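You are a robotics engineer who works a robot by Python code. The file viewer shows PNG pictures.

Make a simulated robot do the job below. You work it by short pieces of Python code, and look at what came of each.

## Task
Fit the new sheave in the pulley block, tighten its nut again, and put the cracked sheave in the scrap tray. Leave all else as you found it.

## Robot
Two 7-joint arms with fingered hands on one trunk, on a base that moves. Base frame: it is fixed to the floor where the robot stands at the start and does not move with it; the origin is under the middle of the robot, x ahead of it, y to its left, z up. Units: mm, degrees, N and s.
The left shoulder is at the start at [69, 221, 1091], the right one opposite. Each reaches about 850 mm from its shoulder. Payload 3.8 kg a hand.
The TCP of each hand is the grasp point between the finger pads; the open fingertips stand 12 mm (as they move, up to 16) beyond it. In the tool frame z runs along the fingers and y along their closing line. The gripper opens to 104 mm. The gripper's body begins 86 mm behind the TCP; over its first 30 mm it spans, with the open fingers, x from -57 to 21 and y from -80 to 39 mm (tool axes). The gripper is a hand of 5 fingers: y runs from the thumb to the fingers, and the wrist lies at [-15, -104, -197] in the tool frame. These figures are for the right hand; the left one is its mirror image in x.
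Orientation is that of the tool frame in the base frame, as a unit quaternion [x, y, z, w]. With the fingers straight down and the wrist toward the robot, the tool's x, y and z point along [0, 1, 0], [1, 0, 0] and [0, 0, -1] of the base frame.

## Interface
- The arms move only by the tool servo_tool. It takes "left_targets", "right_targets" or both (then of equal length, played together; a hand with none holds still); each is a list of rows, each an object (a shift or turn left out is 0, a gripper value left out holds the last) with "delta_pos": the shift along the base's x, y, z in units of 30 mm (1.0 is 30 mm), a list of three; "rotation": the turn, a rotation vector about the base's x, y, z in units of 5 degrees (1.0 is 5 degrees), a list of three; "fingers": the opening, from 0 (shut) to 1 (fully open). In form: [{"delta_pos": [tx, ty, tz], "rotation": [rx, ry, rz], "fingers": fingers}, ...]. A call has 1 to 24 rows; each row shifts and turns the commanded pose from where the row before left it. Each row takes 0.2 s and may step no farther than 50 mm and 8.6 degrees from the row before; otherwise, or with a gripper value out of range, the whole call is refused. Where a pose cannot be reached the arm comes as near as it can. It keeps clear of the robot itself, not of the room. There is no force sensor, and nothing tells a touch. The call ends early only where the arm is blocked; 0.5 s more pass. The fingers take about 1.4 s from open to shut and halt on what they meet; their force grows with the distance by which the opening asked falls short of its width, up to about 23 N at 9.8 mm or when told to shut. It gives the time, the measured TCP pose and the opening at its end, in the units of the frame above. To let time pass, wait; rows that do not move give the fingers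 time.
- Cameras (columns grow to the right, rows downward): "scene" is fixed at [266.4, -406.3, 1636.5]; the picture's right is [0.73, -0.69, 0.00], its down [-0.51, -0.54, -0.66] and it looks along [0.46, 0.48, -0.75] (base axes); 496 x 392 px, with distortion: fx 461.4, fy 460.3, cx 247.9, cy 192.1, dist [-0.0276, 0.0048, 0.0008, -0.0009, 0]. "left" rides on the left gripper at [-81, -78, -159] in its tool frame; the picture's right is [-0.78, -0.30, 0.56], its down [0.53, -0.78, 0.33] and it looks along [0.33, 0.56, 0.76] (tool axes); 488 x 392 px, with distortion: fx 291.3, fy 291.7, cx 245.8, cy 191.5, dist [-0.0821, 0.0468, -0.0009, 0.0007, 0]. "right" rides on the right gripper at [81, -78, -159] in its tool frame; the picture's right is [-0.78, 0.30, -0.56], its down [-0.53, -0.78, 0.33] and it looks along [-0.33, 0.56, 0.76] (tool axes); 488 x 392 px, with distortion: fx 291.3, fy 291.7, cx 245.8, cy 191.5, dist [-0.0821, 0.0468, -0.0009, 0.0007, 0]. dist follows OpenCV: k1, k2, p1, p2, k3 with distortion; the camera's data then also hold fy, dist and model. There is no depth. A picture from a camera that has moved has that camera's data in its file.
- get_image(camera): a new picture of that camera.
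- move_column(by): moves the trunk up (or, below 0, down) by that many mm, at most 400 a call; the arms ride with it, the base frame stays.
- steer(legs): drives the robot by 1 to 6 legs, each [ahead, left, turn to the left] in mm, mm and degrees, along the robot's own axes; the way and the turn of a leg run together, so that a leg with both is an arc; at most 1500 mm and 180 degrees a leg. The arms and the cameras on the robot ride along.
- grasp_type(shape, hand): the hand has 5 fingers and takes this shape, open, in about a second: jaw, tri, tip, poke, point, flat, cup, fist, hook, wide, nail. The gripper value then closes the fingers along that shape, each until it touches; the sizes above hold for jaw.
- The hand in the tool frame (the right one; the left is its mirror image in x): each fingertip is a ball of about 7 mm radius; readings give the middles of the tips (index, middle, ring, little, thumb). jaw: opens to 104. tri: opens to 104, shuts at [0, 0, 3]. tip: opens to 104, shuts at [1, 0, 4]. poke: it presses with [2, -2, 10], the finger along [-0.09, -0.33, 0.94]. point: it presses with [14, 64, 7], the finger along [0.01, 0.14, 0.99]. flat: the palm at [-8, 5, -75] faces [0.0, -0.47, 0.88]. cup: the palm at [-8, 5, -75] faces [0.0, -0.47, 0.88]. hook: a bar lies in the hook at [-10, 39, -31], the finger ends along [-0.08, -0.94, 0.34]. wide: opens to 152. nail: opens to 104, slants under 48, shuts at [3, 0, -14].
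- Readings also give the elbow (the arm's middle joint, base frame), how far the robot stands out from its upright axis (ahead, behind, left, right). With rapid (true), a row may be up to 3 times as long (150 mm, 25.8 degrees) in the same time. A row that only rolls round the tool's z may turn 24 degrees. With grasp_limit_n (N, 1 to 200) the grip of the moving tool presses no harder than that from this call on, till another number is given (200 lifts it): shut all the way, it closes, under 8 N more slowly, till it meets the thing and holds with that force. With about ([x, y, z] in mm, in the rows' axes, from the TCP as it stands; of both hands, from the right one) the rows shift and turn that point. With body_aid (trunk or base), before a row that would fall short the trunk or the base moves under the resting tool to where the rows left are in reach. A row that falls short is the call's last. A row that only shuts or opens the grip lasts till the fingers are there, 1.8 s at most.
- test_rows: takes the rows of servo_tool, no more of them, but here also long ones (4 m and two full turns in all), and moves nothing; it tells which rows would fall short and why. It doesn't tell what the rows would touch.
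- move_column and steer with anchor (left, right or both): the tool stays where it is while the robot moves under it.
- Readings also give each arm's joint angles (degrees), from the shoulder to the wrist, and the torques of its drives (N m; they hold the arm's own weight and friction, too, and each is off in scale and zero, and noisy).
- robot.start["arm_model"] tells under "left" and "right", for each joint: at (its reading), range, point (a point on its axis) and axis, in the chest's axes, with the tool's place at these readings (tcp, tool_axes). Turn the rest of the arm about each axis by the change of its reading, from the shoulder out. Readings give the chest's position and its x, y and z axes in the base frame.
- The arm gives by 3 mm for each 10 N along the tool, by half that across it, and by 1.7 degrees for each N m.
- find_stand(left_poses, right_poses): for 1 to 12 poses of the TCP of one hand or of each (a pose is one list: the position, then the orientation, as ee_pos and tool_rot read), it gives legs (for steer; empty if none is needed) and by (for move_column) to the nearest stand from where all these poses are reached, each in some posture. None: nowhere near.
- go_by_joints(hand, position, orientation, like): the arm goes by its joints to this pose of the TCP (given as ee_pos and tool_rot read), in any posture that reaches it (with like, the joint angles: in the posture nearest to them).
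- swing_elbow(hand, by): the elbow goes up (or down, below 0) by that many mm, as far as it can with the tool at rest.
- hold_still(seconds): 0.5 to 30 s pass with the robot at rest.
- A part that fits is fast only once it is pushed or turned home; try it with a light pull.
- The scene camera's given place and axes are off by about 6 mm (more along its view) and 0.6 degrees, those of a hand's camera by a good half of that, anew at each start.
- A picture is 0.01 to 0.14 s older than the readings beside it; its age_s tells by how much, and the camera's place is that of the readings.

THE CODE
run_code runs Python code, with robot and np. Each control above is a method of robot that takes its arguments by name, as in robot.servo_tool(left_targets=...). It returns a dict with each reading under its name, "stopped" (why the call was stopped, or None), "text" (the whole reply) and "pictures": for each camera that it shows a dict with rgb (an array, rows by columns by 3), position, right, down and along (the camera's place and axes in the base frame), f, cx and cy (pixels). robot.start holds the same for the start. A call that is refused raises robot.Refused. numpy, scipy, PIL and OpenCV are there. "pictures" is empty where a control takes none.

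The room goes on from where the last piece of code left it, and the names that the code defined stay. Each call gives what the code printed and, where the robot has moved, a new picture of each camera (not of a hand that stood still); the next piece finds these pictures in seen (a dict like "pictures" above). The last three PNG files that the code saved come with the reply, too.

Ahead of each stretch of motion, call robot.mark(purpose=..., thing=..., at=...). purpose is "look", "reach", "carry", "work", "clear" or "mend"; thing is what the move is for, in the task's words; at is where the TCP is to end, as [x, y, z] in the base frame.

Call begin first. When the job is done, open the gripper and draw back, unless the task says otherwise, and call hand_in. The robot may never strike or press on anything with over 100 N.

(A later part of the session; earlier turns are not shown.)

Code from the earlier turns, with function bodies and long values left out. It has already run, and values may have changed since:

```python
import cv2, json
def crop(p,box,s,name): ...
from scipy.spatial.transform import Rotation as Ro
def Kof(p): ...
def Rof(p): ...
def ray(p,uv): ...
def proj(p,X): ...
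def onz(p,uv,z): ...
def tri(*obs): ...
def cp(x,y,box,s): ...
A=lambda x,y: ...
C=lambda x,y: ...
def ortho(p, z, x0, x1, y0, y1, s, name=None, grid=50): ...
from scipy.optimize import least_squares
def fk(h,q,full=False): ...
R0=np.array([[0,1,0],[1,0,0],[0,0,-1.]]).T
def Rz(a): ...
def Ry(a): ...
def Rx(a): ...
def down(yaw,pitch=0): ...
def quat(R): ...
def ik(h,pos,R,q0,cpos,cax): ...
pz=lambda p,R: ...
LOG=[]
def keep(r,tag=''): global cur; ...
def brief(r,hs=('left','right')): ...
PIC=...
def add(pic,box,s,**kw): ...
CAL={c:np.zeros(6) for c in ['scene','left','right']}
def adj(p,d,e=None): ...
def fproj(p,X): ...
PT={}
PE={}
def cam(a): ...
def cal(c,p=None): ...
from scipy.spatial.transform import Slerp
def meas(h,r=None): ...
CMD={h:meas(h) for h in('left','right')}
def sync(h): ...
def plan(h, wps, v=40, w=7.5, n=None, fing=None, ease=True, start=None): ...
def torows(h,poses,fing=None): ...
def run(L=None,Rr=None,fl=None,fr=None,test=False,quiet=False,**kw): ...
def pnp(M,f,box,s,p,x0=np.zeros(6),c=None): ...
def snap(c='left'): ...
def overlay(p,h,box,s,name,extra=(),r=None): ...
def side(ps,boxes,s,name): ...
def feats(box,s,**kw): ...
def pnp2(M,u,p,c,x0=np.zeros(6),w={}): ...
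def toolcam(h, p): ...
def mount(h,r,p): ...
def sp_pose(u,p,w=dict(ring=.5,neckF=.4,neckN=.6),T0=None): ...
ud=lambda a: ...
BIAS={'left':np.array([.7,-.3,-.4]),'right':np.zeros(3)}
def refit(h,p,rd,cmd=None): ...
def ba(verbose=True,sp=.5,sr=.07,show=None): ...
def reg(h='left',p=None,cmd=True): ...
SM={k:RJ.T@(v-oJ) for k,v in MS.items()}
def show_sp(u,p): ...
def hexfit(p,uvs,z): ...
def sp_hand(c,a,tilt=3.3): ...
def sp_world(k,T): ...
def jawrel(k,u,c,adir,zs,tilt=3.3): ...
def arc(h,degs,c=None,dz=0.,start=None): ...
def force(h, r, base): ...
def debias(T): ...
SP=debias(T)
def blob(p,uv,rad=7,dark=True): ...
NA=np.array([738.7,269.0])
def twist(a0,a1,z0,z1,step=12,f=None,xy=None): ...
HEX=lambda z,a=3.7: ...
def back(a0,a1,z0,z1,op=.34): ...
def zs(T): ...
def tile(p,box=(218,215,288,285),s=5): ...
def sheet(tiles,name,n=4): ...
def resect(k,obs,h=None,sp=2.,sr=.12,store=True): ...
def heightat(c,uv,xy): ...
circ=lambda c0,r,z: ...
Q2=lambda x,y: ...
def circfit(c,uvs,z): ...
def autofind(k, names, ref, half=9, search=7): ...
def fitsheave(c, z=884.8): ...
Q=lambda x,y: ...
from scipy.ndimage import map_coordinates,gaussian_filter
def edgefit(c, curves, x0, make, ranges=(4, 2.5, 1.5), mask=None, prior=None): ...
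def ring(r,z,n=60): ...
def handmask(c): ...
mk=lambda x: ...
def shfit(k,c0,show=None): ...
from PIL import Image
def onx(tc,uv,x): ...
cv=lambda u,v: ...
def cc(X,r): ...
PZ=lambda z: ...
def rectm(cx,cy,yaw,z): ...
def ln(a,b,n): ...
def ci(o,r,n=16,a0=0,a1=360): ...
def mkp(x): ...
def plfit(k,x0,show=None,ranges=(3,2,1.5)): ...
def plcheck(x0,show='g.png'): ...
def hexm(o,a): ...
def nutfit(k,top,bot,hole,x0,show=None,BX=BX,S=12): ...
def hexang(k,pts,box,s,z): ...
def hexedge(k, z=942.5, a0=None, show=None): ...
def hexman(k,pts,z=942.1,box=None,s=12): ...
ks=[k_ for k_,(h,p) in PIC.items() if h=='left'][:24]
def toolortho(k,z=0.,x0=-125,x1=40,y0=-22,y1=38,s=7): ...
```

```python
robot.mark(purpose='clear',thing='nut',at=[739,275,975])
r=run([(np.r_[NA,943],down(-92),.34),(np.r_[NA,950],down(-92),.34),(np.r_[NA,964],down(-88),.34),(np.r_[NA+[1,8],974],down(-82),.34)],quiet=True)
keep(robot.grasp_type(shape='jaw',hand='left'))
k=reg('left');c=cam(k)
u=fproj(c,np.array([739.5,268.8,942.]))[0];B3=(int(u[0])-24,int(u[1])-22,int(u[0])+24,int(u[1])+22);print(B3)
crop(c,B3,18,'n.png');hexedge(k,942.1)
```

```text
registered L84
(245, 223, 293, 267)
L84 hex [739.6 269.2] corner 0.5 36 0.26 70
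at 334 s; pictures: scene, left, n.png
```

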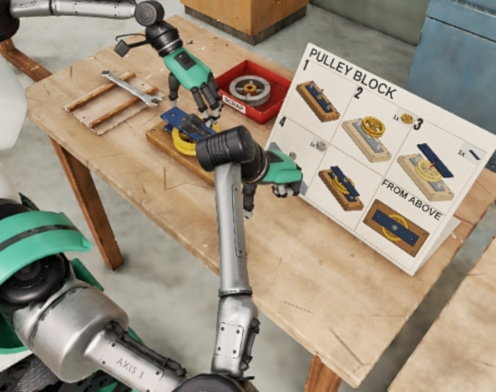

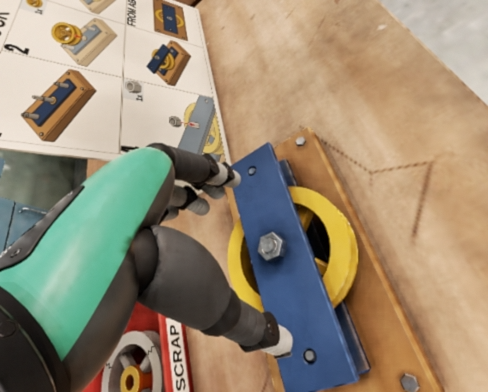

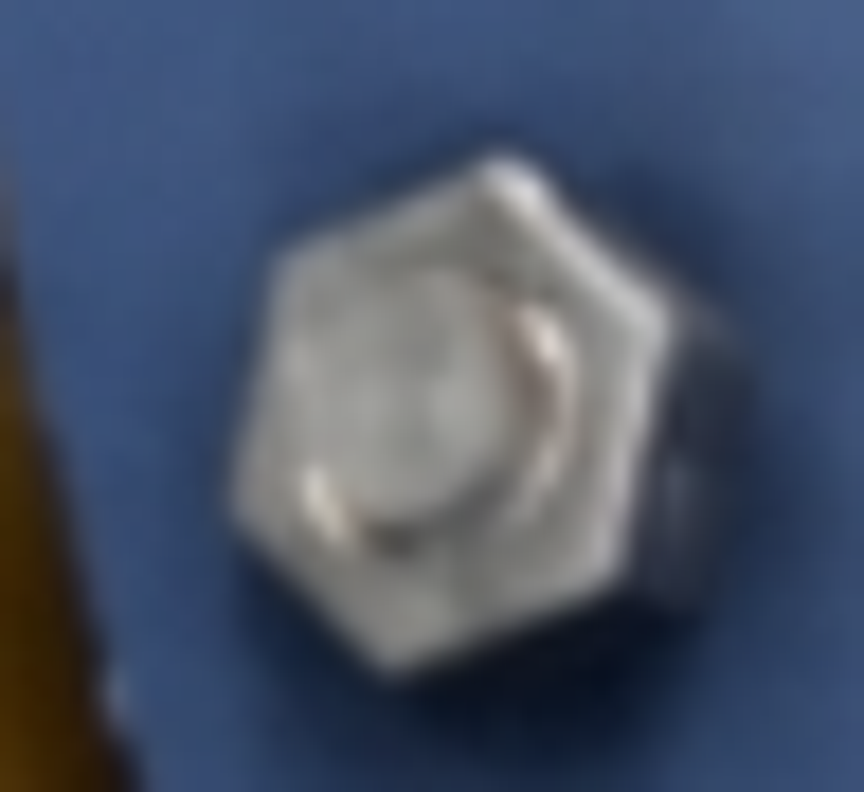

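```python
RW=down(2,0);WG=np.array([752.6,579.3,882.0])
robot.mark(purpose='reach',thing='spanner',at=WG.round().tolist())
P_=plan('left',[([745,400,972],down(-45)),([751,555,935],down(-4)),(WG+[0,0,20],RW)],v=34,w=7.5)
print(len(P_))
r=run(P_,fl=.33,grasp_limit_n=5)
k=reg('left');c=cam(k);print(c['tcp'][0]-CMD['left'][0],r['left_fingertips'])
ob=autofind(k,['rsF','railA','railB','rackFR','rsN','wd','Y1','sFL'],'L9',half=7,search=5)
print({n:np.round(v-fproj(c,PT[n])[0],1).tolist() for n,v in ob.items()})
overlay(c,'left',(160,40,488,392),3,'f.png',extra=[cc(PT[n],2) for n in['rackFR','rsN','rsF','railA','railB','wd','Y1','sFL']])
ortho(c,884,700,830,440,630,6,'o.png',grid=10)
```

```text
13
t 337.0 stopped None
left [753.7, 580.2, 907.5] ypr [ 1.9 -0.2 -0.2] w 32.8 q [135.0, 79.0, -124.1, 110.7, 72.7, -55.7, 39.3] tq [6.91, -4.63, 11.19, 0.26, -0.46, 0.42, 0.09]
left err [1.1 0.9 5.5] [-0.2 -0.2 -0.1]
registered L85
[0.6 0.8 4.1] [[-5.7, 23.7, 3.9], [11.5, 24.1, 3.6], [28.0, 25.3, 0.5], [42.2, 26.9, -11.9], [0.1, -25.0, 3.4]]
rsF 0.47; railA 0.8; railB 0.74; rackFR 0.53; wd 0.67; Y1 0.71; {'railA': [2.8, 2.2], 'railB': [2.2, 3.8], 'wd': [5.0, 2.2], 'Y1': [5.0, 4.5]}
at 337 s; pictures: scene, left, f.png, o.png
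```

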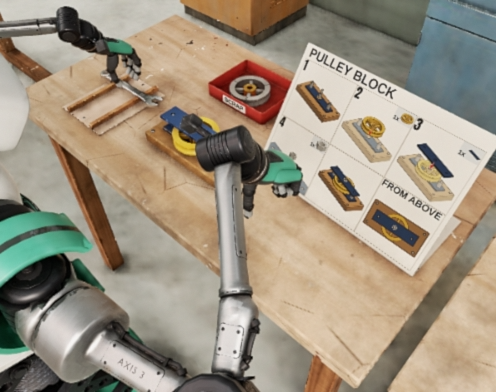

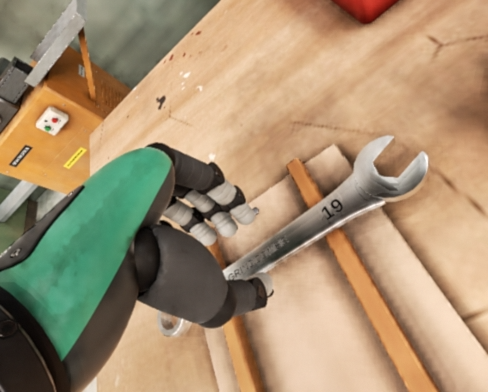

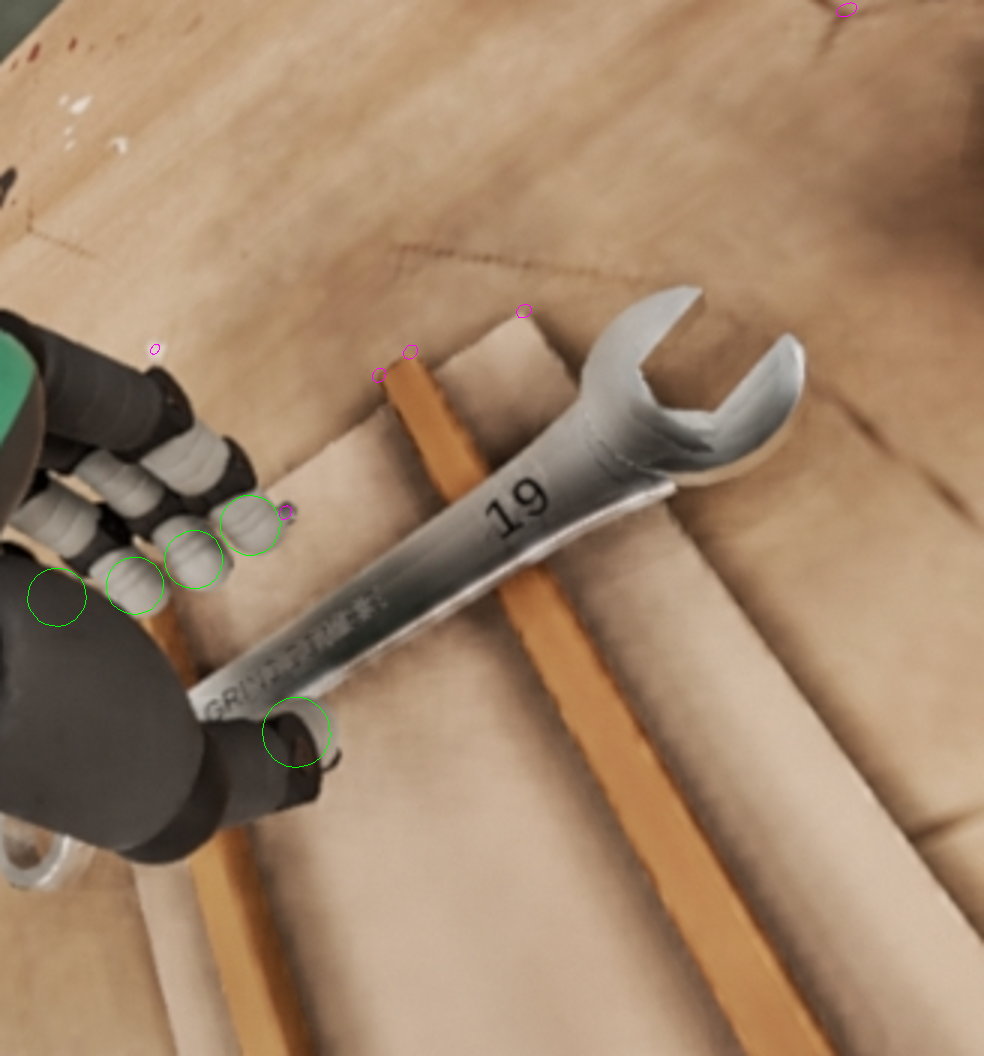

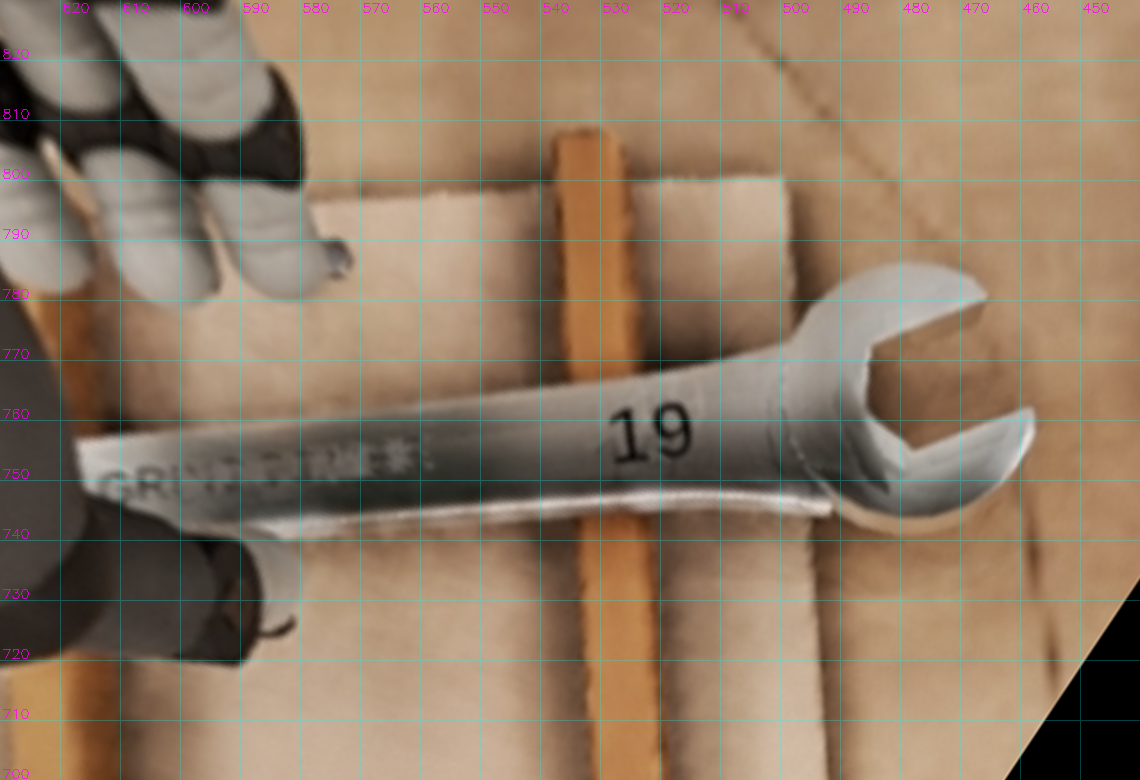

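```python
def hp(c):
    g=np.log(cv2.cvtColor(c['rgb'],cv2.COLOR_RGB2GRAY).astype(float)+20);return gaussian_filter(g,.9)-gaussian_filter(g,4)
def tablefit(k,ref,boxes,sr=.12,store=False):
    h,p=PIC[k];cr=cam(ref);Gr=hp(cr);G=hp(cam(k))
    X=np.vstack([np.stack(np.meshgrid(np.arange(b[0],b[1],1.5),np.arange(b[2],b[3],1.5),[b[4] if len(b)>4 else 859.8]),-1).reshape(-1,3) for b in boxes])
    ur=fproj(cr,X);u=fproj(cam(k),X);ins=lambda u:(u[:,0]>8)&(u[:,0]<480)&(u[:,1]>8)&(u[:,1]<384)
    ok=ins(ur)&ins(u);X=X[ok];vr=map_coordinates(Gr,ur[ok][:,::-1].T,order=1)
    def f(e):
        v=map_coordinates(G,fproj(adj(p,CAL[h],e),X)[:,::-1].T,order=1)
        return np.r_[(v-vr)/.03,e[:3]/3,e[3:]/sr]
    s=least_squares(f,np.zeros(6),loss='soft_l1',f_scale=1,diff_step=None,x_scale=[1,1,1,.1,.1,.1])
    v=map_coordinates(G,fproj(adj(p,CAL[h],s.x),X)[:,::-1].T,order=1)
    print(k,'vs',ref,'tcp',(p['tcp'][0]+s.x[:3]).round(2).tolist(),'rot',s.x[3:].round(2).tolist(),'corr',round(np.corrcoef(v,vr)[0,1],2),len(X))
    if store:PE[k]=s.x
    return p['tcp'][0]+s.x[:3]
print(PE.get('L10'),PE.get('L7'),PE.get('L9'))
TB=[(825,1040,470,640),(790,900,400,470),(690,740,420,465)]
for k_ in['L7','L9','L11','L12','L85','L62','L63']: tablefit(k_,'L10',TB)
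```

```text
None [ 0.3 -0.1  0.1 -0.  -0.   0. ] None
L7 vs L10 tcp [771.51, 581.17, 880.08] rot [-0.27, 1.15, 0.97] corr 0.87 18789
L9 vs L10 tcp [776.15, 584.77, 907.1] rot [-0.26, -0.01, 0.38] corr 0.38 18783
L11 vs L10 tcp [774.82, 588.51, 883.2] rot [-1.13, -0.28, 1.01] corr 0.97 18789
L12 vs L10 tcp [765.47, 590.65, 882.09] rot [-3.33, -0.14, 3.01] corr 0.89 18789
L85 vs L10 tcp [743.26, 582.13, 894.86] rot [-2.09, 0.25, 3.1] corr 0.76 18789
L62 vs L10 tcp [663.8, 572.55, 902.12] rot [-0.28, 0.19, -0.06] corr 0.26 16972
L63 vs L10 tcp [663.45, 573.18, 884.21] rot [-0.25, -0.04, -0.04] corr 0.13 14960
at 337 s; pictures: none, as the robot has not moved
```

```python
def tablefit(k,ref,boxes,sr=.1,store=False,dbg=None):
    h,p=PIC[k];cr=cam(ref);Gr=hp(cr);G=hp(cam(k))
    X=np.vstack([np.stack(np.meshgrid(np.arange(b[0],b[1],1.5),np.arange(b[2],b[3],1.5),[b[4] if len(b)>4 else 859.8]),-1).reshape(-1,3) for b in boxes])
    def good(c):
        rgb=c['rgb'].astype(float);wood=(rgb[...,0]>1.13*rgb[...,1])&(rgb[...,1]>1.08*rgb[...,2])&(rgb[...,0]<1.6*rgb[...,1])&(rgb[...,1]<1.6*rgb[...,2])|(rgb.min(2)>215)
        m=cv2.erode(cv2.morphologyEx(wood.astype('u1'),cv2.MORPH_CLOSE,np.ones((5,5))),np.ones((15,15)))
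        m[135:,:282]=0;m[:8]=0;m[-8:]=0;m[:,:8]=0;m[:,-8:]=0
        u=fproj(c,X);return map_coordinates(m,u[:,::-1].T,order=0)>0
    X=X[good(cr)&good(cam(k))];ur=fproj(cr,X);vr=map_coordinates(Gr,ur[:,::-1].T,order=1)
    def f(e):
        v=map_coordinates(G,fproj(adj(p,CAL[h],e),X)[:,::-1].T,order=1)
        return np.r_[(v-vr)/.03,e[:3]/3,e[3:]/sr]
    s=least_squares(f,np.zeros(6),loss='soft_l1',f_scale=1,x_scale=[1,1,1,.1,.1,.1],diff_step=None)
    v=map_coordinates(G,fproj(adj(p,CAL[h],s.x),X)[:,::-1].T,order=1)
    print(k,'vs',ref,'tcp',(p['tcp'][0]+s.x[:3]).round(2).tolist(),'was',p['tcp'][0],'rot',s.x[3:].round(2).tolist(),'corr',round(np.corrcoef(v,vr)[0,1],2),len(X))
    if store:PE[k]=s.x
    if dbg:
        im=cam(k)['rgb'].copy();u=np.round(fproj(cam(k),X)).astype(int);im[u[:,1],u[:,0],1]=255;Image.fromarray(im).resize((976,784)).save(dbg)
    return p['tcp'][0]+s.x[:3]
TB=[(825,1030,440,680),(690,825,415,465)]
for k_ in['L7','L9','L11','L12','L62','L63','L85']: tablefit(k_,'L10',TB,dbg='d.png')
```

```text
L7 vs L10 tcp [771.02, 586.58, 888.42] was [770.9 586.6 887.8] rot [-0.04, -0.05, -0.1] corr 0.96 15177
L9 vs L10 tcp [777.47, 584.37, 908.05] was [777.5 584.3 907.5] rot [-0.05, -0.01, 0.03] corr 0.96 14688
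L11 vs L10 tcp [777.39, 585.26, 888.27] was [777.9 584.9 888.2] rot [-0.02, 0.02, -0.02] corr 0.97 15257
L12 vs L10 tcp [774.77, 585.06, 899.95] was [774.7 585.1 899.1] rot [-0.0, -0.01, -0.02] corr 0.96 14849
L62 vs L10 tcp [662.41, 570.85, 904.77] was [662.2 572.2 905.1] rot [0.0, 0.27, -0.18] corr 0.89 13528
L63 vs L10 tcp [663.65, 570.46, 884.94] was [662.9 572.2 885. ] rot [0.07, 0.26, -0.12] corr 0.89 11898
L85 vs L10 tcp [752.49, 580.19, 907.43] was [753.2 580.1 906.1] rot [-0.08, -0.01, -0.05] corr 0.96 14999
at 337 s; pictures: d.png
```

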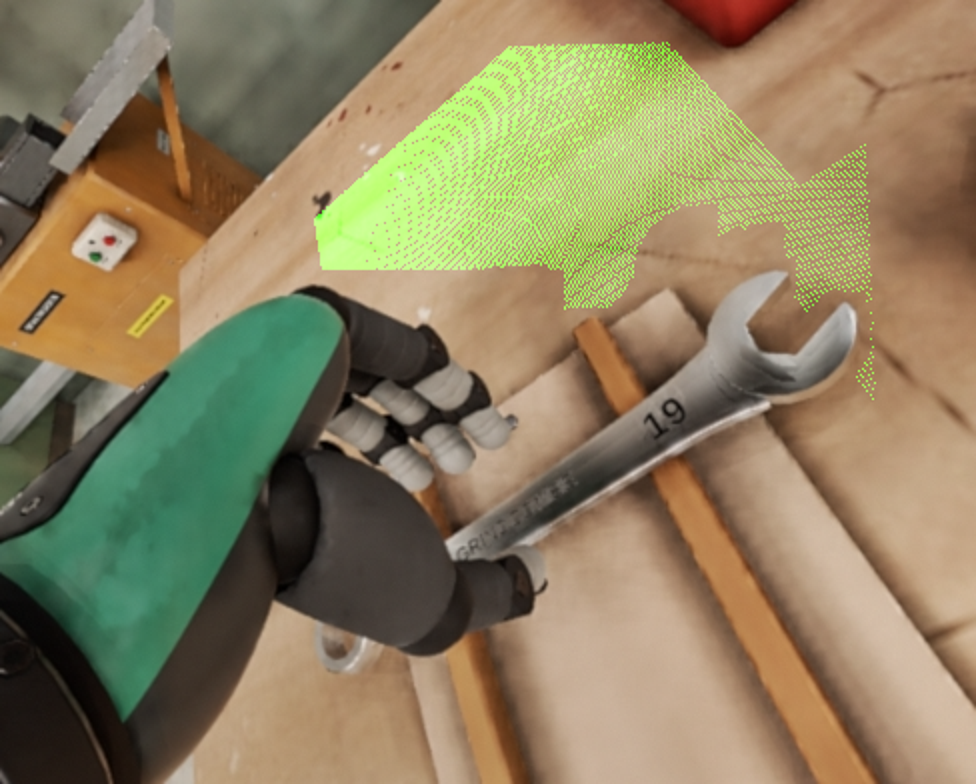

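```python
WG=np.array([753.0,579.3,879.7])
r=run([(WG+[0,0,16],RW),(WG+[0,0,6],RW),(WG+[0,0,1],RW),(WG,RW)],fl=.26)
k=reg('left');tablefit(k,'L10',TB,store=True);print(r['left_fingertips'])
Image.fromarray(np.vstack([toolortho(k_,y1=30,x0=-125,x1=25,y0=-25,s=7) for k_ in['L10',k]])).save('a.png')
```

```text
t 338.3 stopped None
left [751.5, 580.3, 884.6] ypr [ 1.8 -0.1 -0.1] w 25.5 q [132.1, 78.7, -124.9, 110.7, 70.1, -52.8, 41.0] tq [5.91, -3.38, 11.5, 0.28, -0.37, 0.47, 0.06]
left err [-1.5  1.   4.9] [-0.1 -0.1 -0.2]
registered L86
L86 vs L10 tcp [752.88, 579.57, 884.34] was [752.8 580.2 883.4] rot [-0.12, 0.01, -0.05] corr 0.95 15012
[[-6.5, 20.0, 4.0], [10.7, 20.7, 3.9], [28.2, 21.3, -0.1], [42.5, 23.1, -12.4], [0.2, -21.2, 3.1]]
at 338 s; pictures: scene, left, a.png
```

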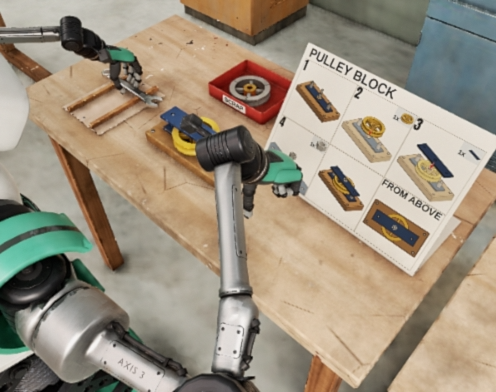

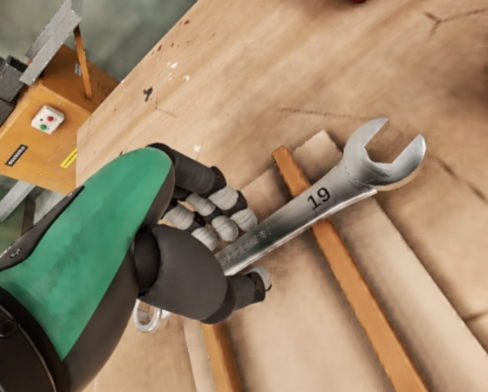

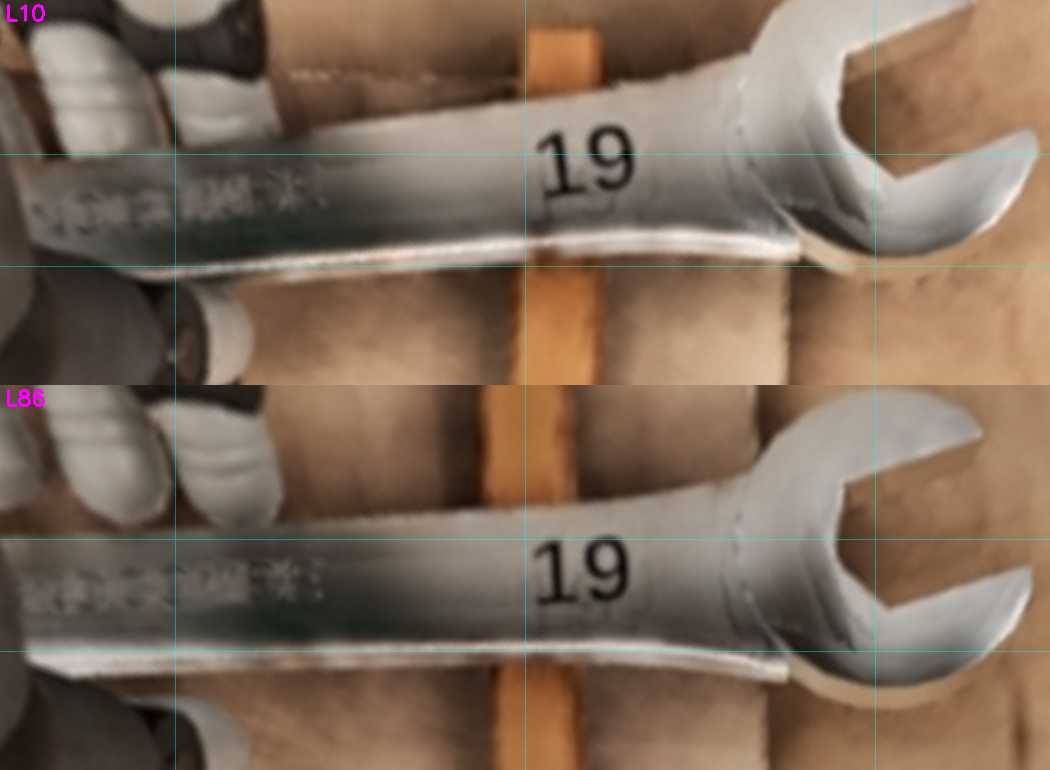

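```python
WG=WG+[0,0,.3]
r=run([(WG,RW,0.)]*2,grasp_limit_n=5.5)
k=reg('left');tablefit(k,'L10',TB,store=True);print(r['left_fingertips']);kA=k
robot.mark(purpose='carry',thing='spanner',at=[708,370,946])
r=run([(WG+[0,0,3],RW),(WG+[0,-1,10],RW),(WG+[-1,-3,19],RW)])
k=reg('left');print(r['left_fingertips'])
Image.fromarray(np.vstack([toolortho(k_,y1=38,x0=-128,x1=25,y0=-20,s=6) for k_ in['L12',kA,k]])).save('a.png')
```

```text
t 339.4 stopped None
left [751.5, 580.5, 884.3] ypr [1.8 0.  0. ] w 13.7 q [132.1, 78.8, -124.9, 110.7, 70.1, -52.8, 41.0] tq [6.66, -4.43, 12.4, -0.47, -0.32, 0.4, 0.04]
left err [-1.5  1.2  4.3] [ 0.   0.  -0.2]
registered L87
L87 vs L10 tcp [752.66, 579.81, 883.93] was [752.8 580.3 883.4] rot [-0.13, -0.02, -0.04] corr 0.95 15035
[[-6.4, 16.7, 5.5], [10.6, 15.1, 4.4], [28.0, 13.2, 0.3], [42.8, 11.8, -12.4], [-0.5, -15.1, 3.1]]
t 340.5 stopped None
left [752.4, 576.5, 901.7] ypr [ 1.8 -0.1 -0.1] w 14.3 q [133.3, 78.8, -123.1, 111.1, 71.8, -55.5, 40.2] tq [7.01, -4.08, 12.56, 0.09, -0.44, 0.52, 0.05]
left err [0.4 0.2 2.7] [-0.1 -0.1 -0.2]
registered L88
[[-6.2, 15.9, 4.7], [10.6, 15.1, 4.4], [28.5, 13.1, -0.6], [42.8, 11.8, -12.4], [-0.8, -14.4, 2.7]]
at 340 s; pictures: scene, left, a.png
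```

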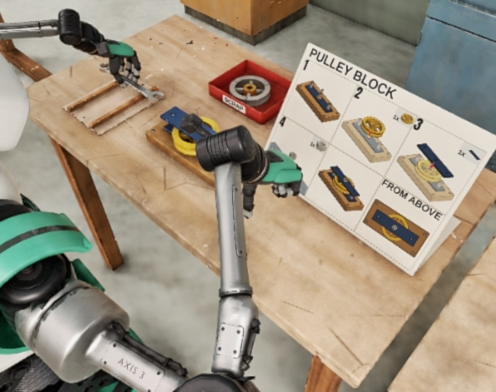

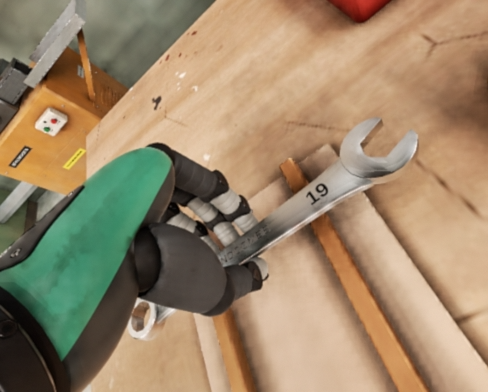

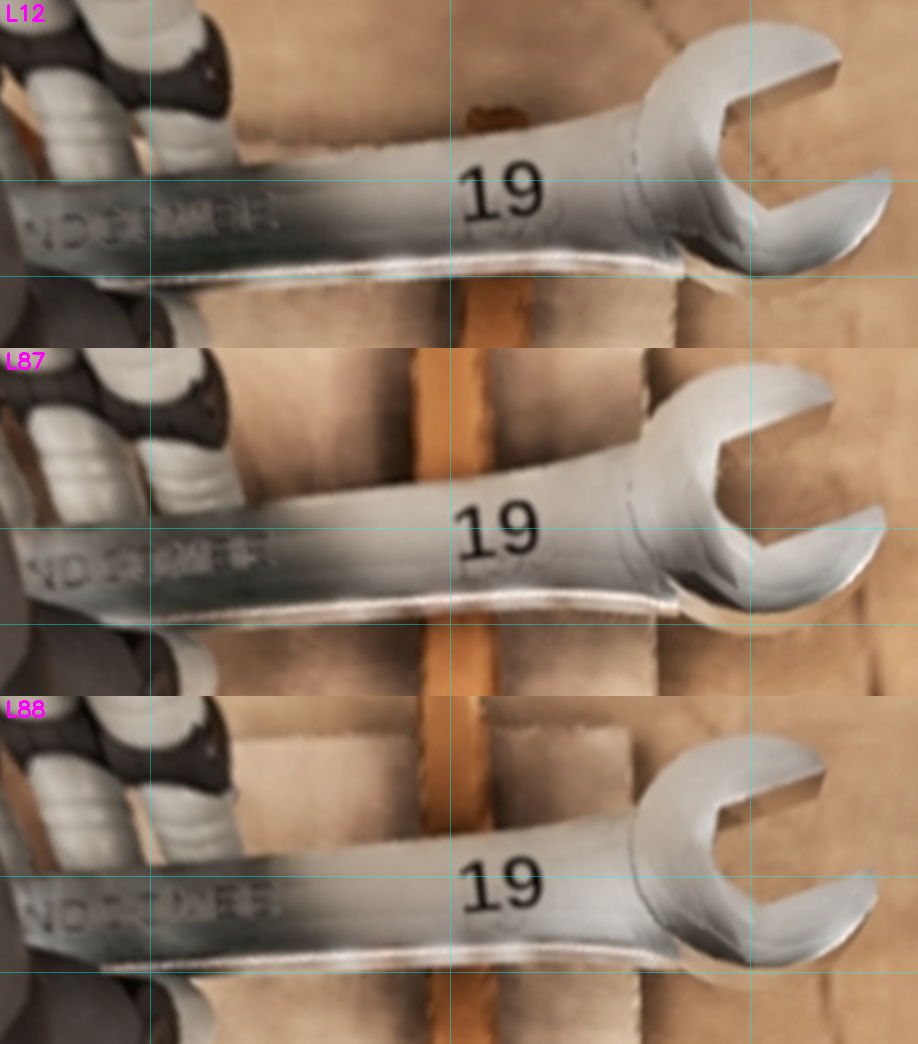

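```python
BS=(295,105,435,215)
crop(cam('L87'),BS,8,'a.png');crop(cam('L88'),BS,8,'b.png')
sheet([tile(PIC[k_][1],(115,290,185,350),7) for k_ in['L87','L88']],'c.png',2)
```

```text
at 340 s; pictures: a.png, b.png, c.png
```

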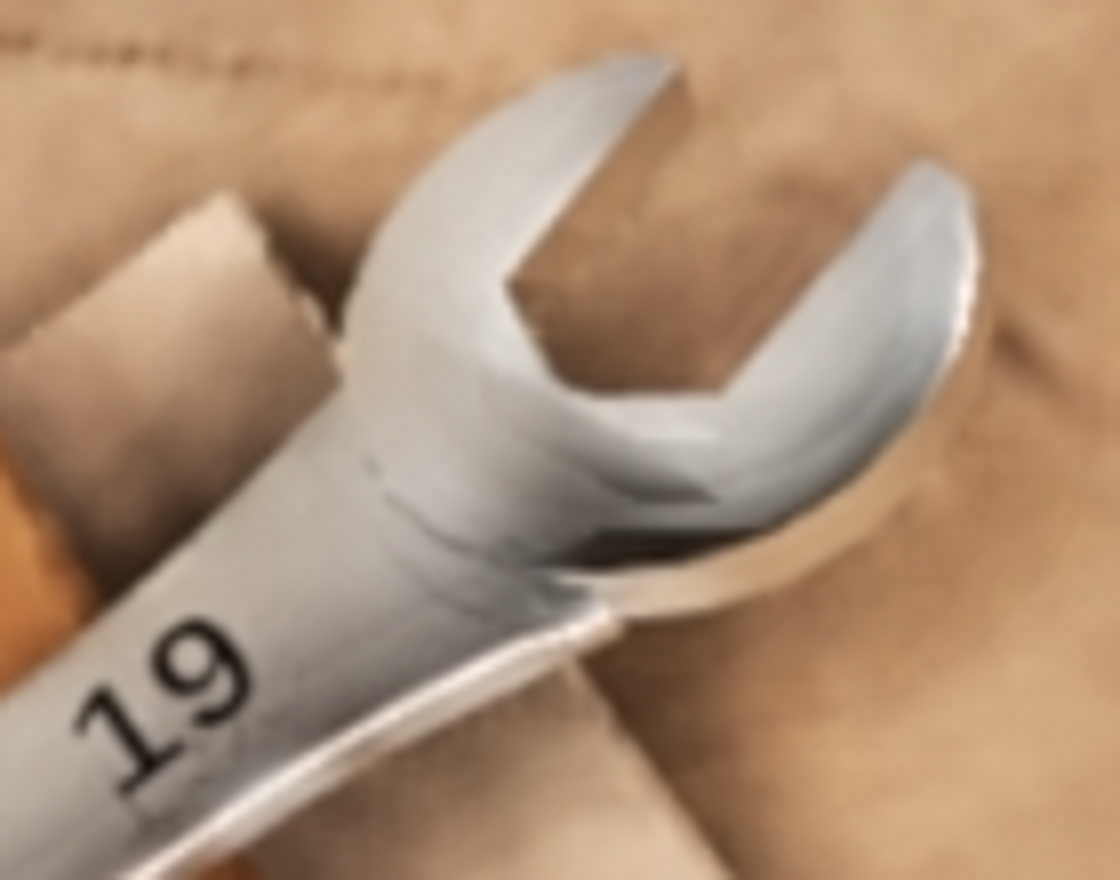

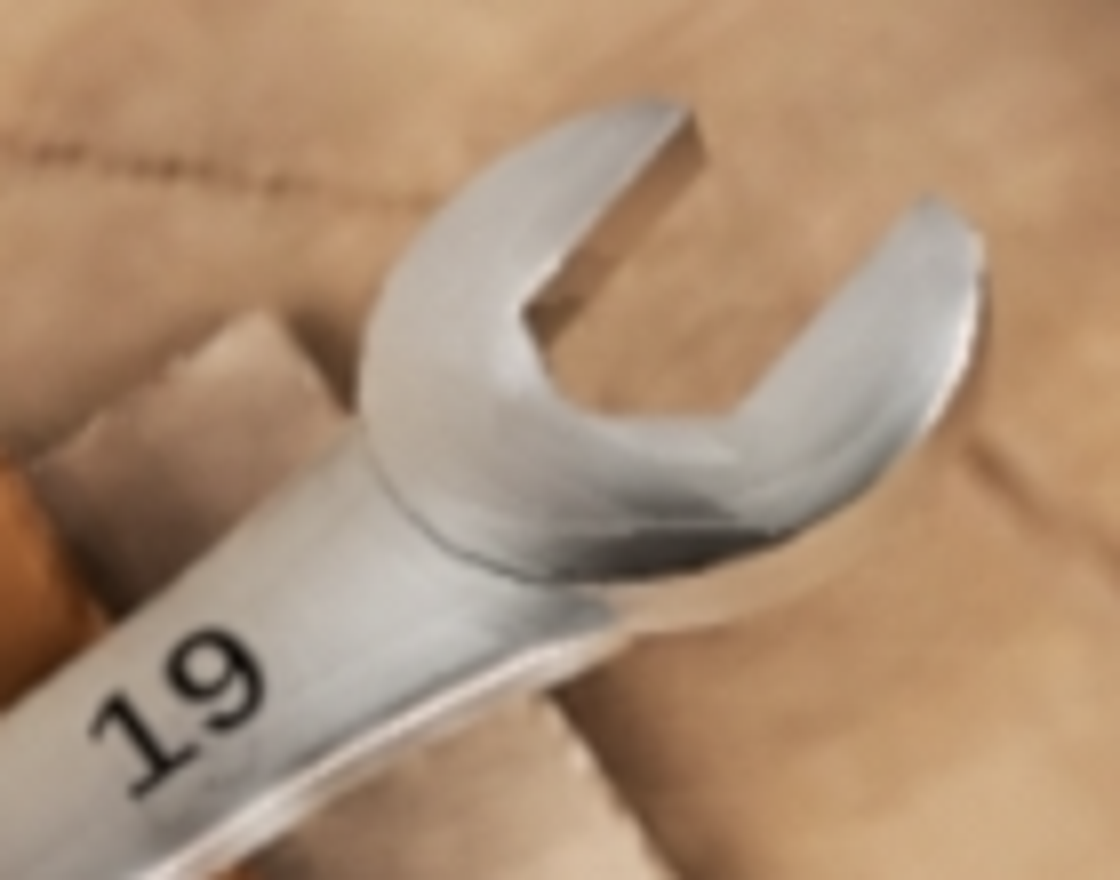

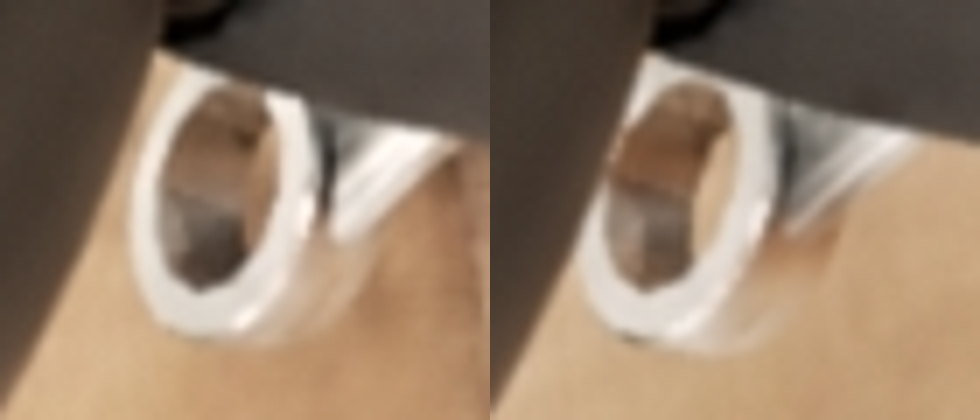

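```python
BR=(115,290,185,350)
u87=feats(BS,8,jF=(683,63),jN=(918,157),t1=(508,285),t0=(568,385),t2=(722,393),nine=(202,659),oneT=(100,688),oneB=(150,770),neckF=(340,372),neckN=(620,628));u87['ring']=cp(222,188,BR,7)
u88=feats(BS,8,jF=(693,108),jN=(925,195),t1=(522,313),t0=(580,408),t2=(733,415),nine=(215,667),oneT=(115,697),oneB=(160,776),neckF=(358,415),neckN=(632,636));u88['ring']=cp(668-490,187,BR,7)
T87=show_sp(u87,PIC['L87'][1]);T88=show_sp(u88,PIC['L88'][1])
print(Ro.from_matrix(R0@SP[1]).as_euler('ZYX',degrees=True),SP[0])
hd=np.array([-105*np.cos(np.radians(15)),105*np.sin(np.radians(15)),0])
for T in(SP,T87,T88):
    ax=T[1]@hd/105;ay=np.cross(T[1][:,2],ax)
    print('grip point in tool',T[0]+T[1]@hd,'handle pitch (jaw down +)',np.degrees(np.arcsin(-ax[2])).round(1),'roll (far edge up +)',np.degrees(np.arcsin(-ay[2]*np.sign(ay[1]))).round(1))
```

```text
[-103.7   14.8    3.3] [-68.5   1.4  -3.6] maxres 1.3
[-103.5   15.2    8.9] [-68.2   5.4  -5.7] maxres 1.1
[-66.9   1.6   1.3] [-103.9   15.1    2.2]
grip point in tool [ 0.   0.3 -1.3] handle pitch (jaw down +) 1.9 roll (far edge up +) 0.9
grip point in tool [0.6 2.8 2.5] handle pitch (jaw down +) 0.4 roll (far edge up +) -3.8
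grip point in tool [0.5 2.7 2. ] handle pitch (jaw down +) 3.8 roll (far edge up +) -6.9
at 340 s; pictures: none, as the robot has not moved
```

```python
yaw87=Ro.from_matrix(R0@T87[1]).as_euler('ZYX',degrees=True)[0]
T87t=(np.r_[T87[0][:2]+[.3,-.7],1.9],R0.T@Rz(yaw87))
def calT(T):
    dR=T[1]@T87[1].T;return (T[0]+(T87t[0]-T87[0]),dR@T87t[1])
SP=calT(T88);print(SP[0],Ro.from_matrix(R0@SP[1]).as_euler('ZYX',degrees=True))
BIAS['left']=np.array([.8,0,2.5])
AJ=300.5;uj=np.array([np.cos(np.radians(AJ)),np.sin(np.radians(AJ)),0])
NUT=np.array([739.5,268.8,0])
pE,RE=sp_hand(NUT-27*uj+[0,0,941.5],AJ,3.3);print(pE,Ro.from_matrix(RE@R0.T).as_euler('ZYX',degrees=True))
Rm=Slerp([0,1],Ro.from_matrix([RW,RE]))
P_=plan('left',[([746,555,927],Rm(.25).as_matrix()),([732,505,955],Rm(.55).as_matrix()),(pE+[6,25,6],Rm(.92).as_matrix()),(pE,RE)],v=28)
print(len(P_));r=run(P_);print(r['left_fingertips'])
k=reg('left');c=cam(k)
crop(c,(295,75,455,215),7,'a.png');crop(c,BR,7,'c.png')
Image.fromarray(np.vstack([toolortho(k_,y1=38,x0=-128,x1=25,y0=-20,s=6) for k_ in['L88',k]])).save('b.png')
```

```text
[-103.2   14.5    7.5] [-68.1   4.1  -2.1]
[695.1 392.  946.1] [ 8.5 -2.3  0.1]
9
t 342.7 stopped None
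left [697.7, 393.1, 949.8] ypr [ 8.1 -2.4  0.4] w 14.3 q [135.7, 57.2, -115.8, 129.4, 66.2, -74.3, 83.6] tq [7.16, -1.84, 10.89, -0.7, -0.71, 0.05, 0.1]
left err [2.6 1.1 3.7] [ 0.3 -0.1 -0.4]
[[-6.2, 15.9, 4.7], [10.6, 15.1, 4.4], [28.5, 13.1, -0.6], [42.8, 11.8, -12.4], [-0.3, -14.8, 2.8]]
registered L89
at 343 s; pictures: scene, left, a.png, c.png, b.png
```

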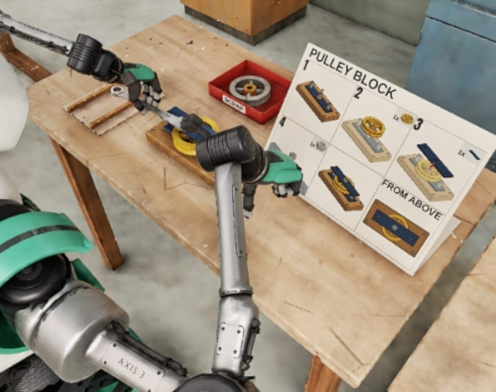

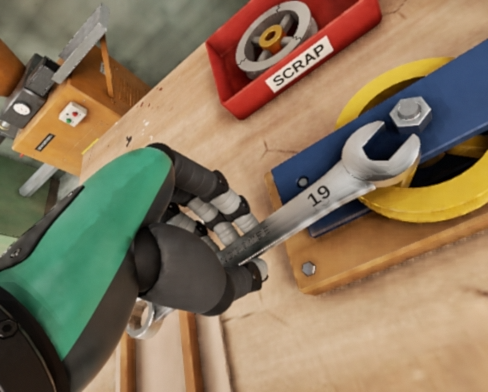

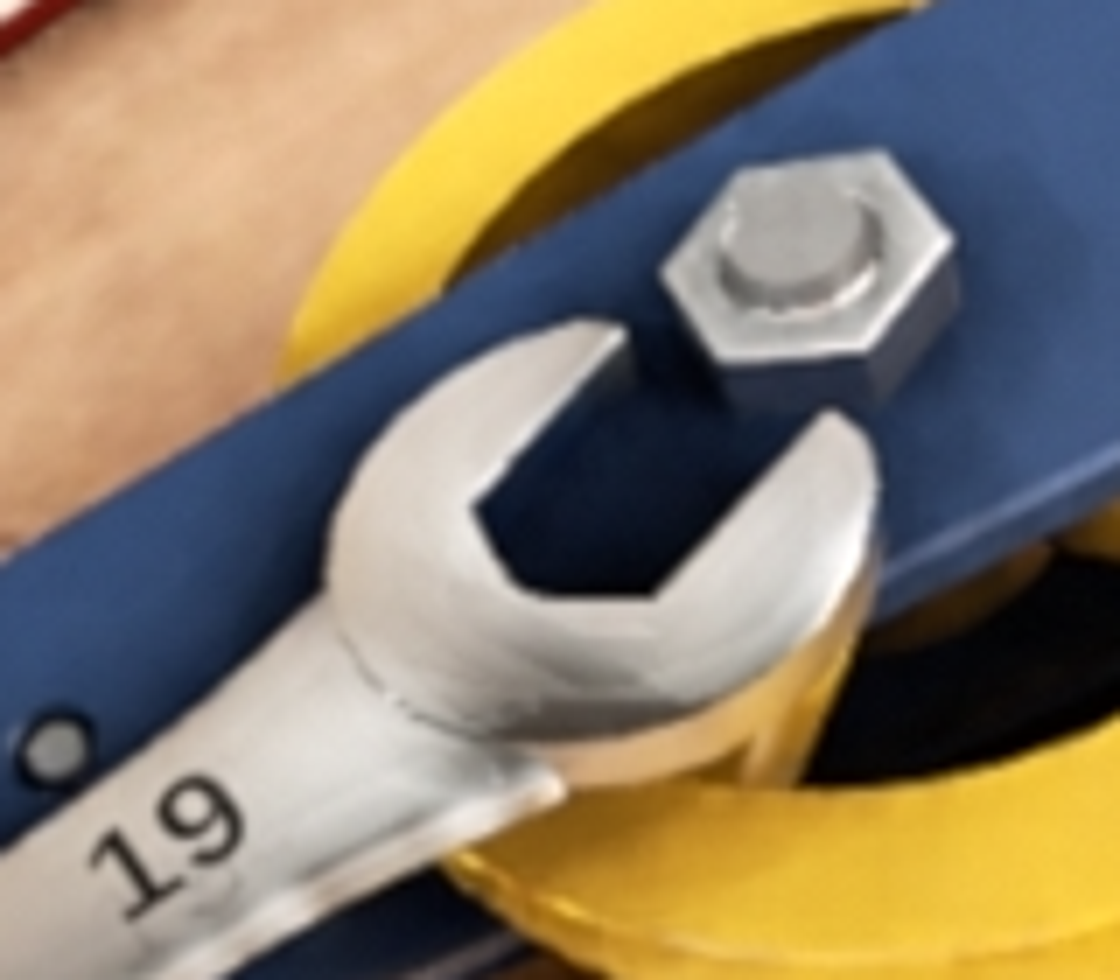

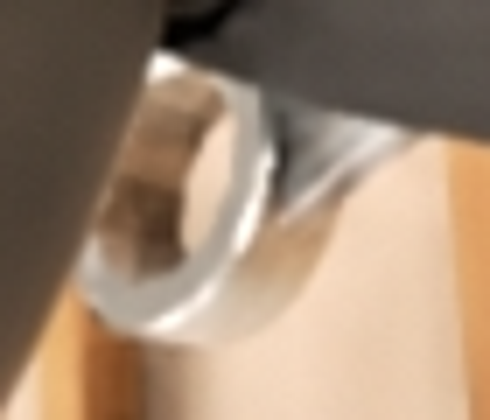

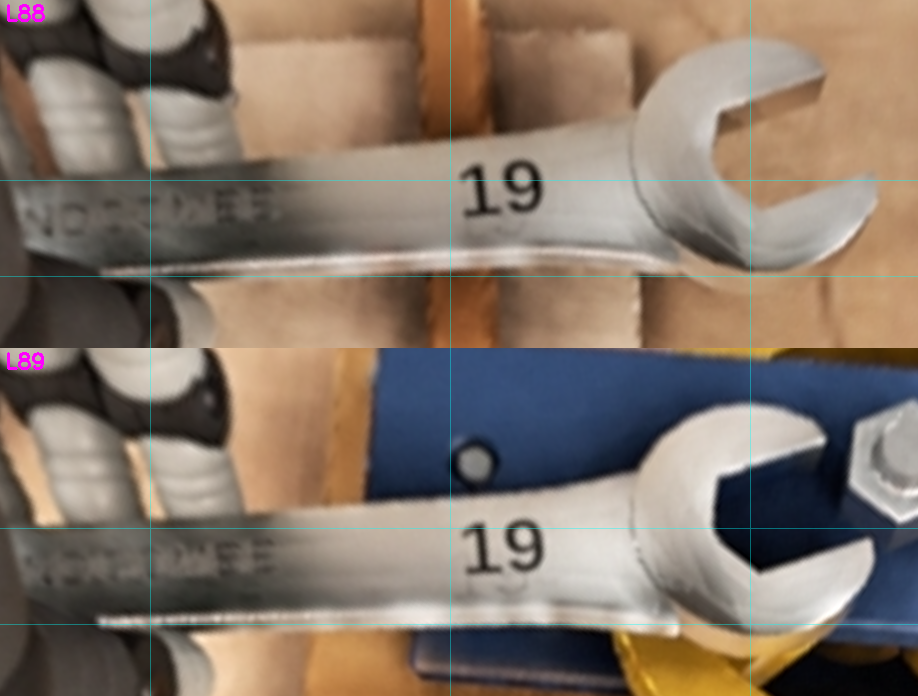

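```python
B4=(295,75,455,215)
u89=feats(B4,7,jF=(627,328),jN=(828,408),t1=(475,508),t0=(527,594),t2=(655,598),nine=(204,807),oneT=(113,835),oneB=(152,903),neckF=(325,595),neckN=(566,795));u89['ring']=cp(158,176,BR,7)
T89=show_sp(u89,PIC['L89'][1]);Tc=calT(T89);print('cal',Tc[0],Ro.from_matrix(R0@Tc[1]).as_euler('ZYX',degrees=True))
hx=[cp(*u,B4,7) for u in[(885,150),(955,242),(868,357),(720,362),(660,272),(738,170)]]
PT['nutT']=np.array([739.5,268.8,942.2])
crop(cam('L89'),(260,140,340,290),6,'a.png')
c=cam('L89');print(hexfit(c,hx,942.2))
ob=dict(nutT=np.mean(hx,0),hL=cp(57,750,B4,7));ob.update(autofind('L89',['sNL','labTL','labTR','labBR','labBL','Y1','trNL'],'L17',half=6,search=5))
print({n:np.round(v-fproj(c,PT[n])[0],1).tolist() for n,v in ob.items()})
overlay(c,None,(200,20,488,320),3,'f.png',extra=[cc(PT[n],1.5) for n in['nutT','hL','sNL','labTL','labTR','labBR','labBL','Y1','trNL']])
```

```text
[-103.6   13.3   10.8] [-68.8   6.6  -5.4] maxres 0.8
cal [-103.3   12.6    9.4] [-68.7   5.2  -1.8]
(array([738.4, 269.1, 942.2]), np.float64(0.8354035850605207), array([11.2, 11.2, 11.6, 10.9, 11.2, 11.3]))
sNL 0.95; labTL 0.96; labTR 0.98; labBR 0.98; labBL 0.98; Y1 0.99; trNL 0.98; {'nutT': [0.6, 1.7], 'hL': [0.2, 0.8], 'sNL': [0.8, 1.0], 'labTL': [-0.5, 1.2], 'labTR': [-0.5, 1.0], 'labBR': [0.8, 0.2], 'labBL': [1.0, 0.2], 'Y1': [-0.2, 1.0], 'trNL': [-0.2, 1.0]}
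at 343 s; pictures: a.png, f.png
```

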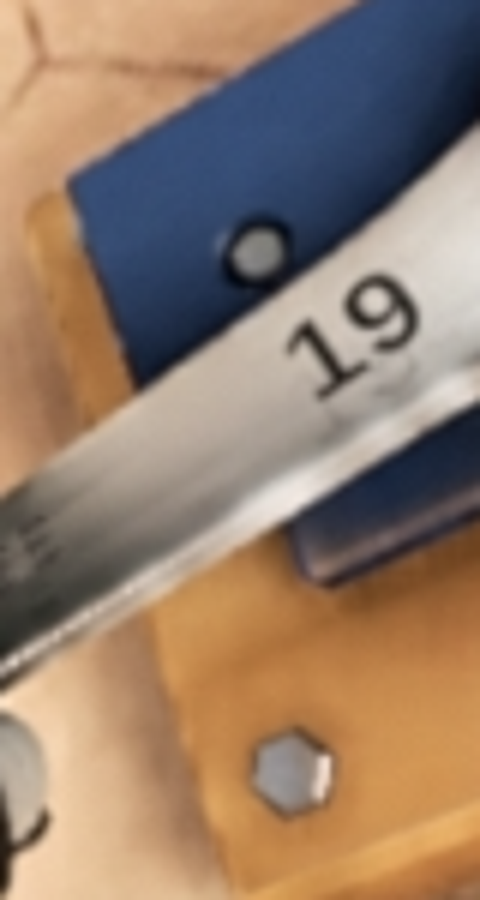

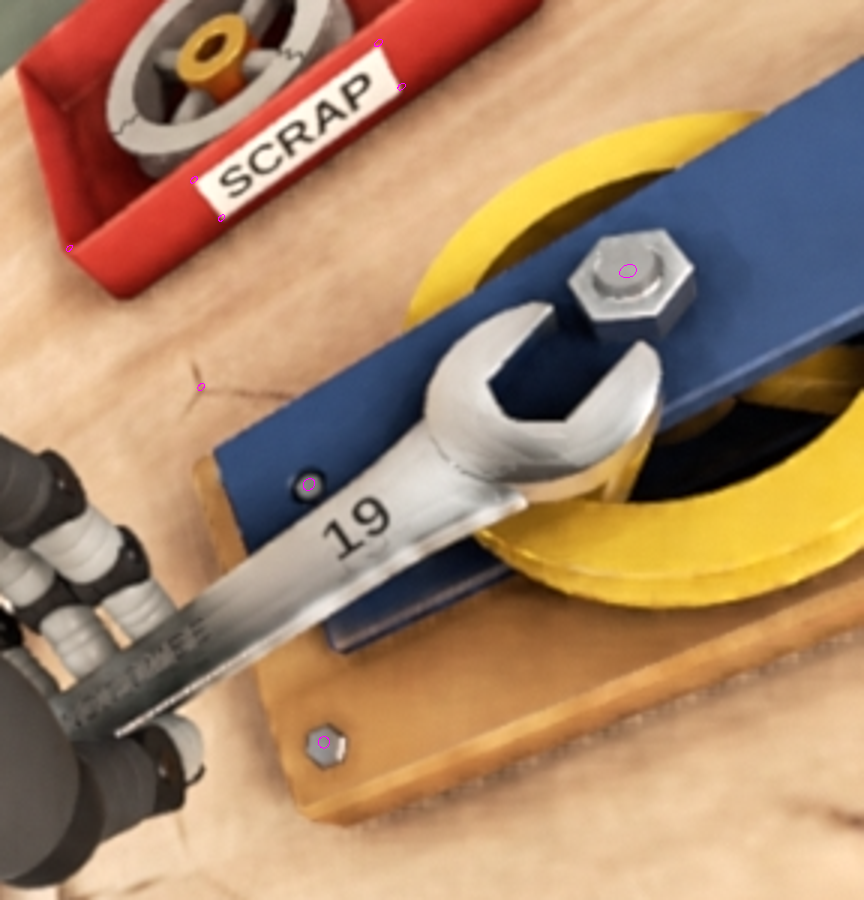

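```python
ob2={n:ob[n] for n in['nutT','hL','sNL','labTL','labTR','Y1','trNL']}
resect('L89',ob2);c=cam('L89');tc=toolcam('left',c);Rt=Rof(c).T@Rof(tc);pt=c['position']-Rt@tc['position']
for T in(Tc,T89):
    Rw=Rt@T[1];print('jaw centre',pt+Rt@T[0],Ro.from_matrix(Rw).as_euler('ZYX',degrees=True))
nc,na,_=hexfit(c,hx,942.2);print(nc,na)
jawrel('L89',u89,nc,300.7,[942.5,944,945.5,947],tilt=4.5)
```

```text
L89 tcp [697.2 392.6 949.8] minus cmd [2.1 0.6 3.7] sd [0.4 0.5 0.6] res [-0.4 -0.3  0.1  0.5 -0.3  0.1  0.3 -0.3  0.3  0.   0.2 -0.1  0.1 -0. ]
jaw centre [724.8 291.8 940.4] [-60.4   4.5   0.4]
jaw centre [725.6 291.6 939. ] [-60.4   5.9  -3.2]
[739.4 268.9 942.2] 0.7131905596531009
942.5 dir 299.8 {'jF': [-10.87, 9.43], 'jN': [-10.72, -9.68], 't1': [-31.61, 9.33], 't2': [-31.57, -8.92]}
944 dir 299.8 {'jF': [-11.51, 8.58], 'jN': [-11.37, -10.35], 't1': [-32.06, 8.47], 't2': [-32.03, -9.61]}
945.5 dir 299.8 {'jF': [-12.15, 7.73], 'jN': [-12.01, -11.02], 't1': [-32.52, 7.62], 't2': [-32.49, -10.29]}
947 dir 299.9 {'jF': [-12.79, 6.89], 'jN': [-12.65, -11.69], 't1': [-32.97, 6.76], 't2': [-32.94, -10.97]}
at 343 s; pictures: none, as the robot has not moved
```

```python
AJ=300.7;uj=np.array([np.cos(np.radians(AJ)),np.sin(np.radians(AJ)),0]);vj=np.array([-uj[1],uj[0],0])
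p0,R_=CMD['left'];jc=p0+R_@Tc[0]
dR=Rz(.9)@Ro.from_rotvec(np.radians(-1.0)*vj).as_matrix()
def eng(s,lat=.9,dz=-1.0): return (jc+s*uj+lat*vj+[0,0,dz]-dR@R_@Tc[0],dR@R_)
print(eng(0)[0]-p0)
robot.mark(purpose='work',thing='nut, with the spanner',at=eng(26)[0].round().tolist());b0=cur
r=run([eng(4),eng(12),eng(20),eng(26)]);print(r['left_fingertips'],force('left',r,b0))
k=reg('left');c=cam(k)
crop(c,B4,7,'a.png')
Image.fromarray(np.vstack([toolortho(k_,y1=38,x0=-128,x1=25,y0=-20,s=6) for k_ in['L89',k]])).save('b.png')
```

```text
[-0.9  0.1 -2.8]
t 343.8 stopped None
left [708.0, 370.5, 947.7] ypr [ 9.3 -2.6 -0.6] w 14.3 q [133.5, 52.0, -114.4, 126.3, 66.0, -74.2, 87.5] tq [8.14, -2.23, 11.34, -1.2, -0.9, 0.31, 0.2]
left err [0.5 0.8 4.3] [ 0.2  0.  -0.1]
[[-6.2, 15.9, 4.7], [10.6, 15.2, 3.2], [28.5, 13.1, -0.6], [42.8, 11.8, -12.4], [-0.3, -14.8, 2.8]] [ 0.9 -1.   1.1]
registered L90
at 344 s; pictures: scene, left, a.png, b.png
```

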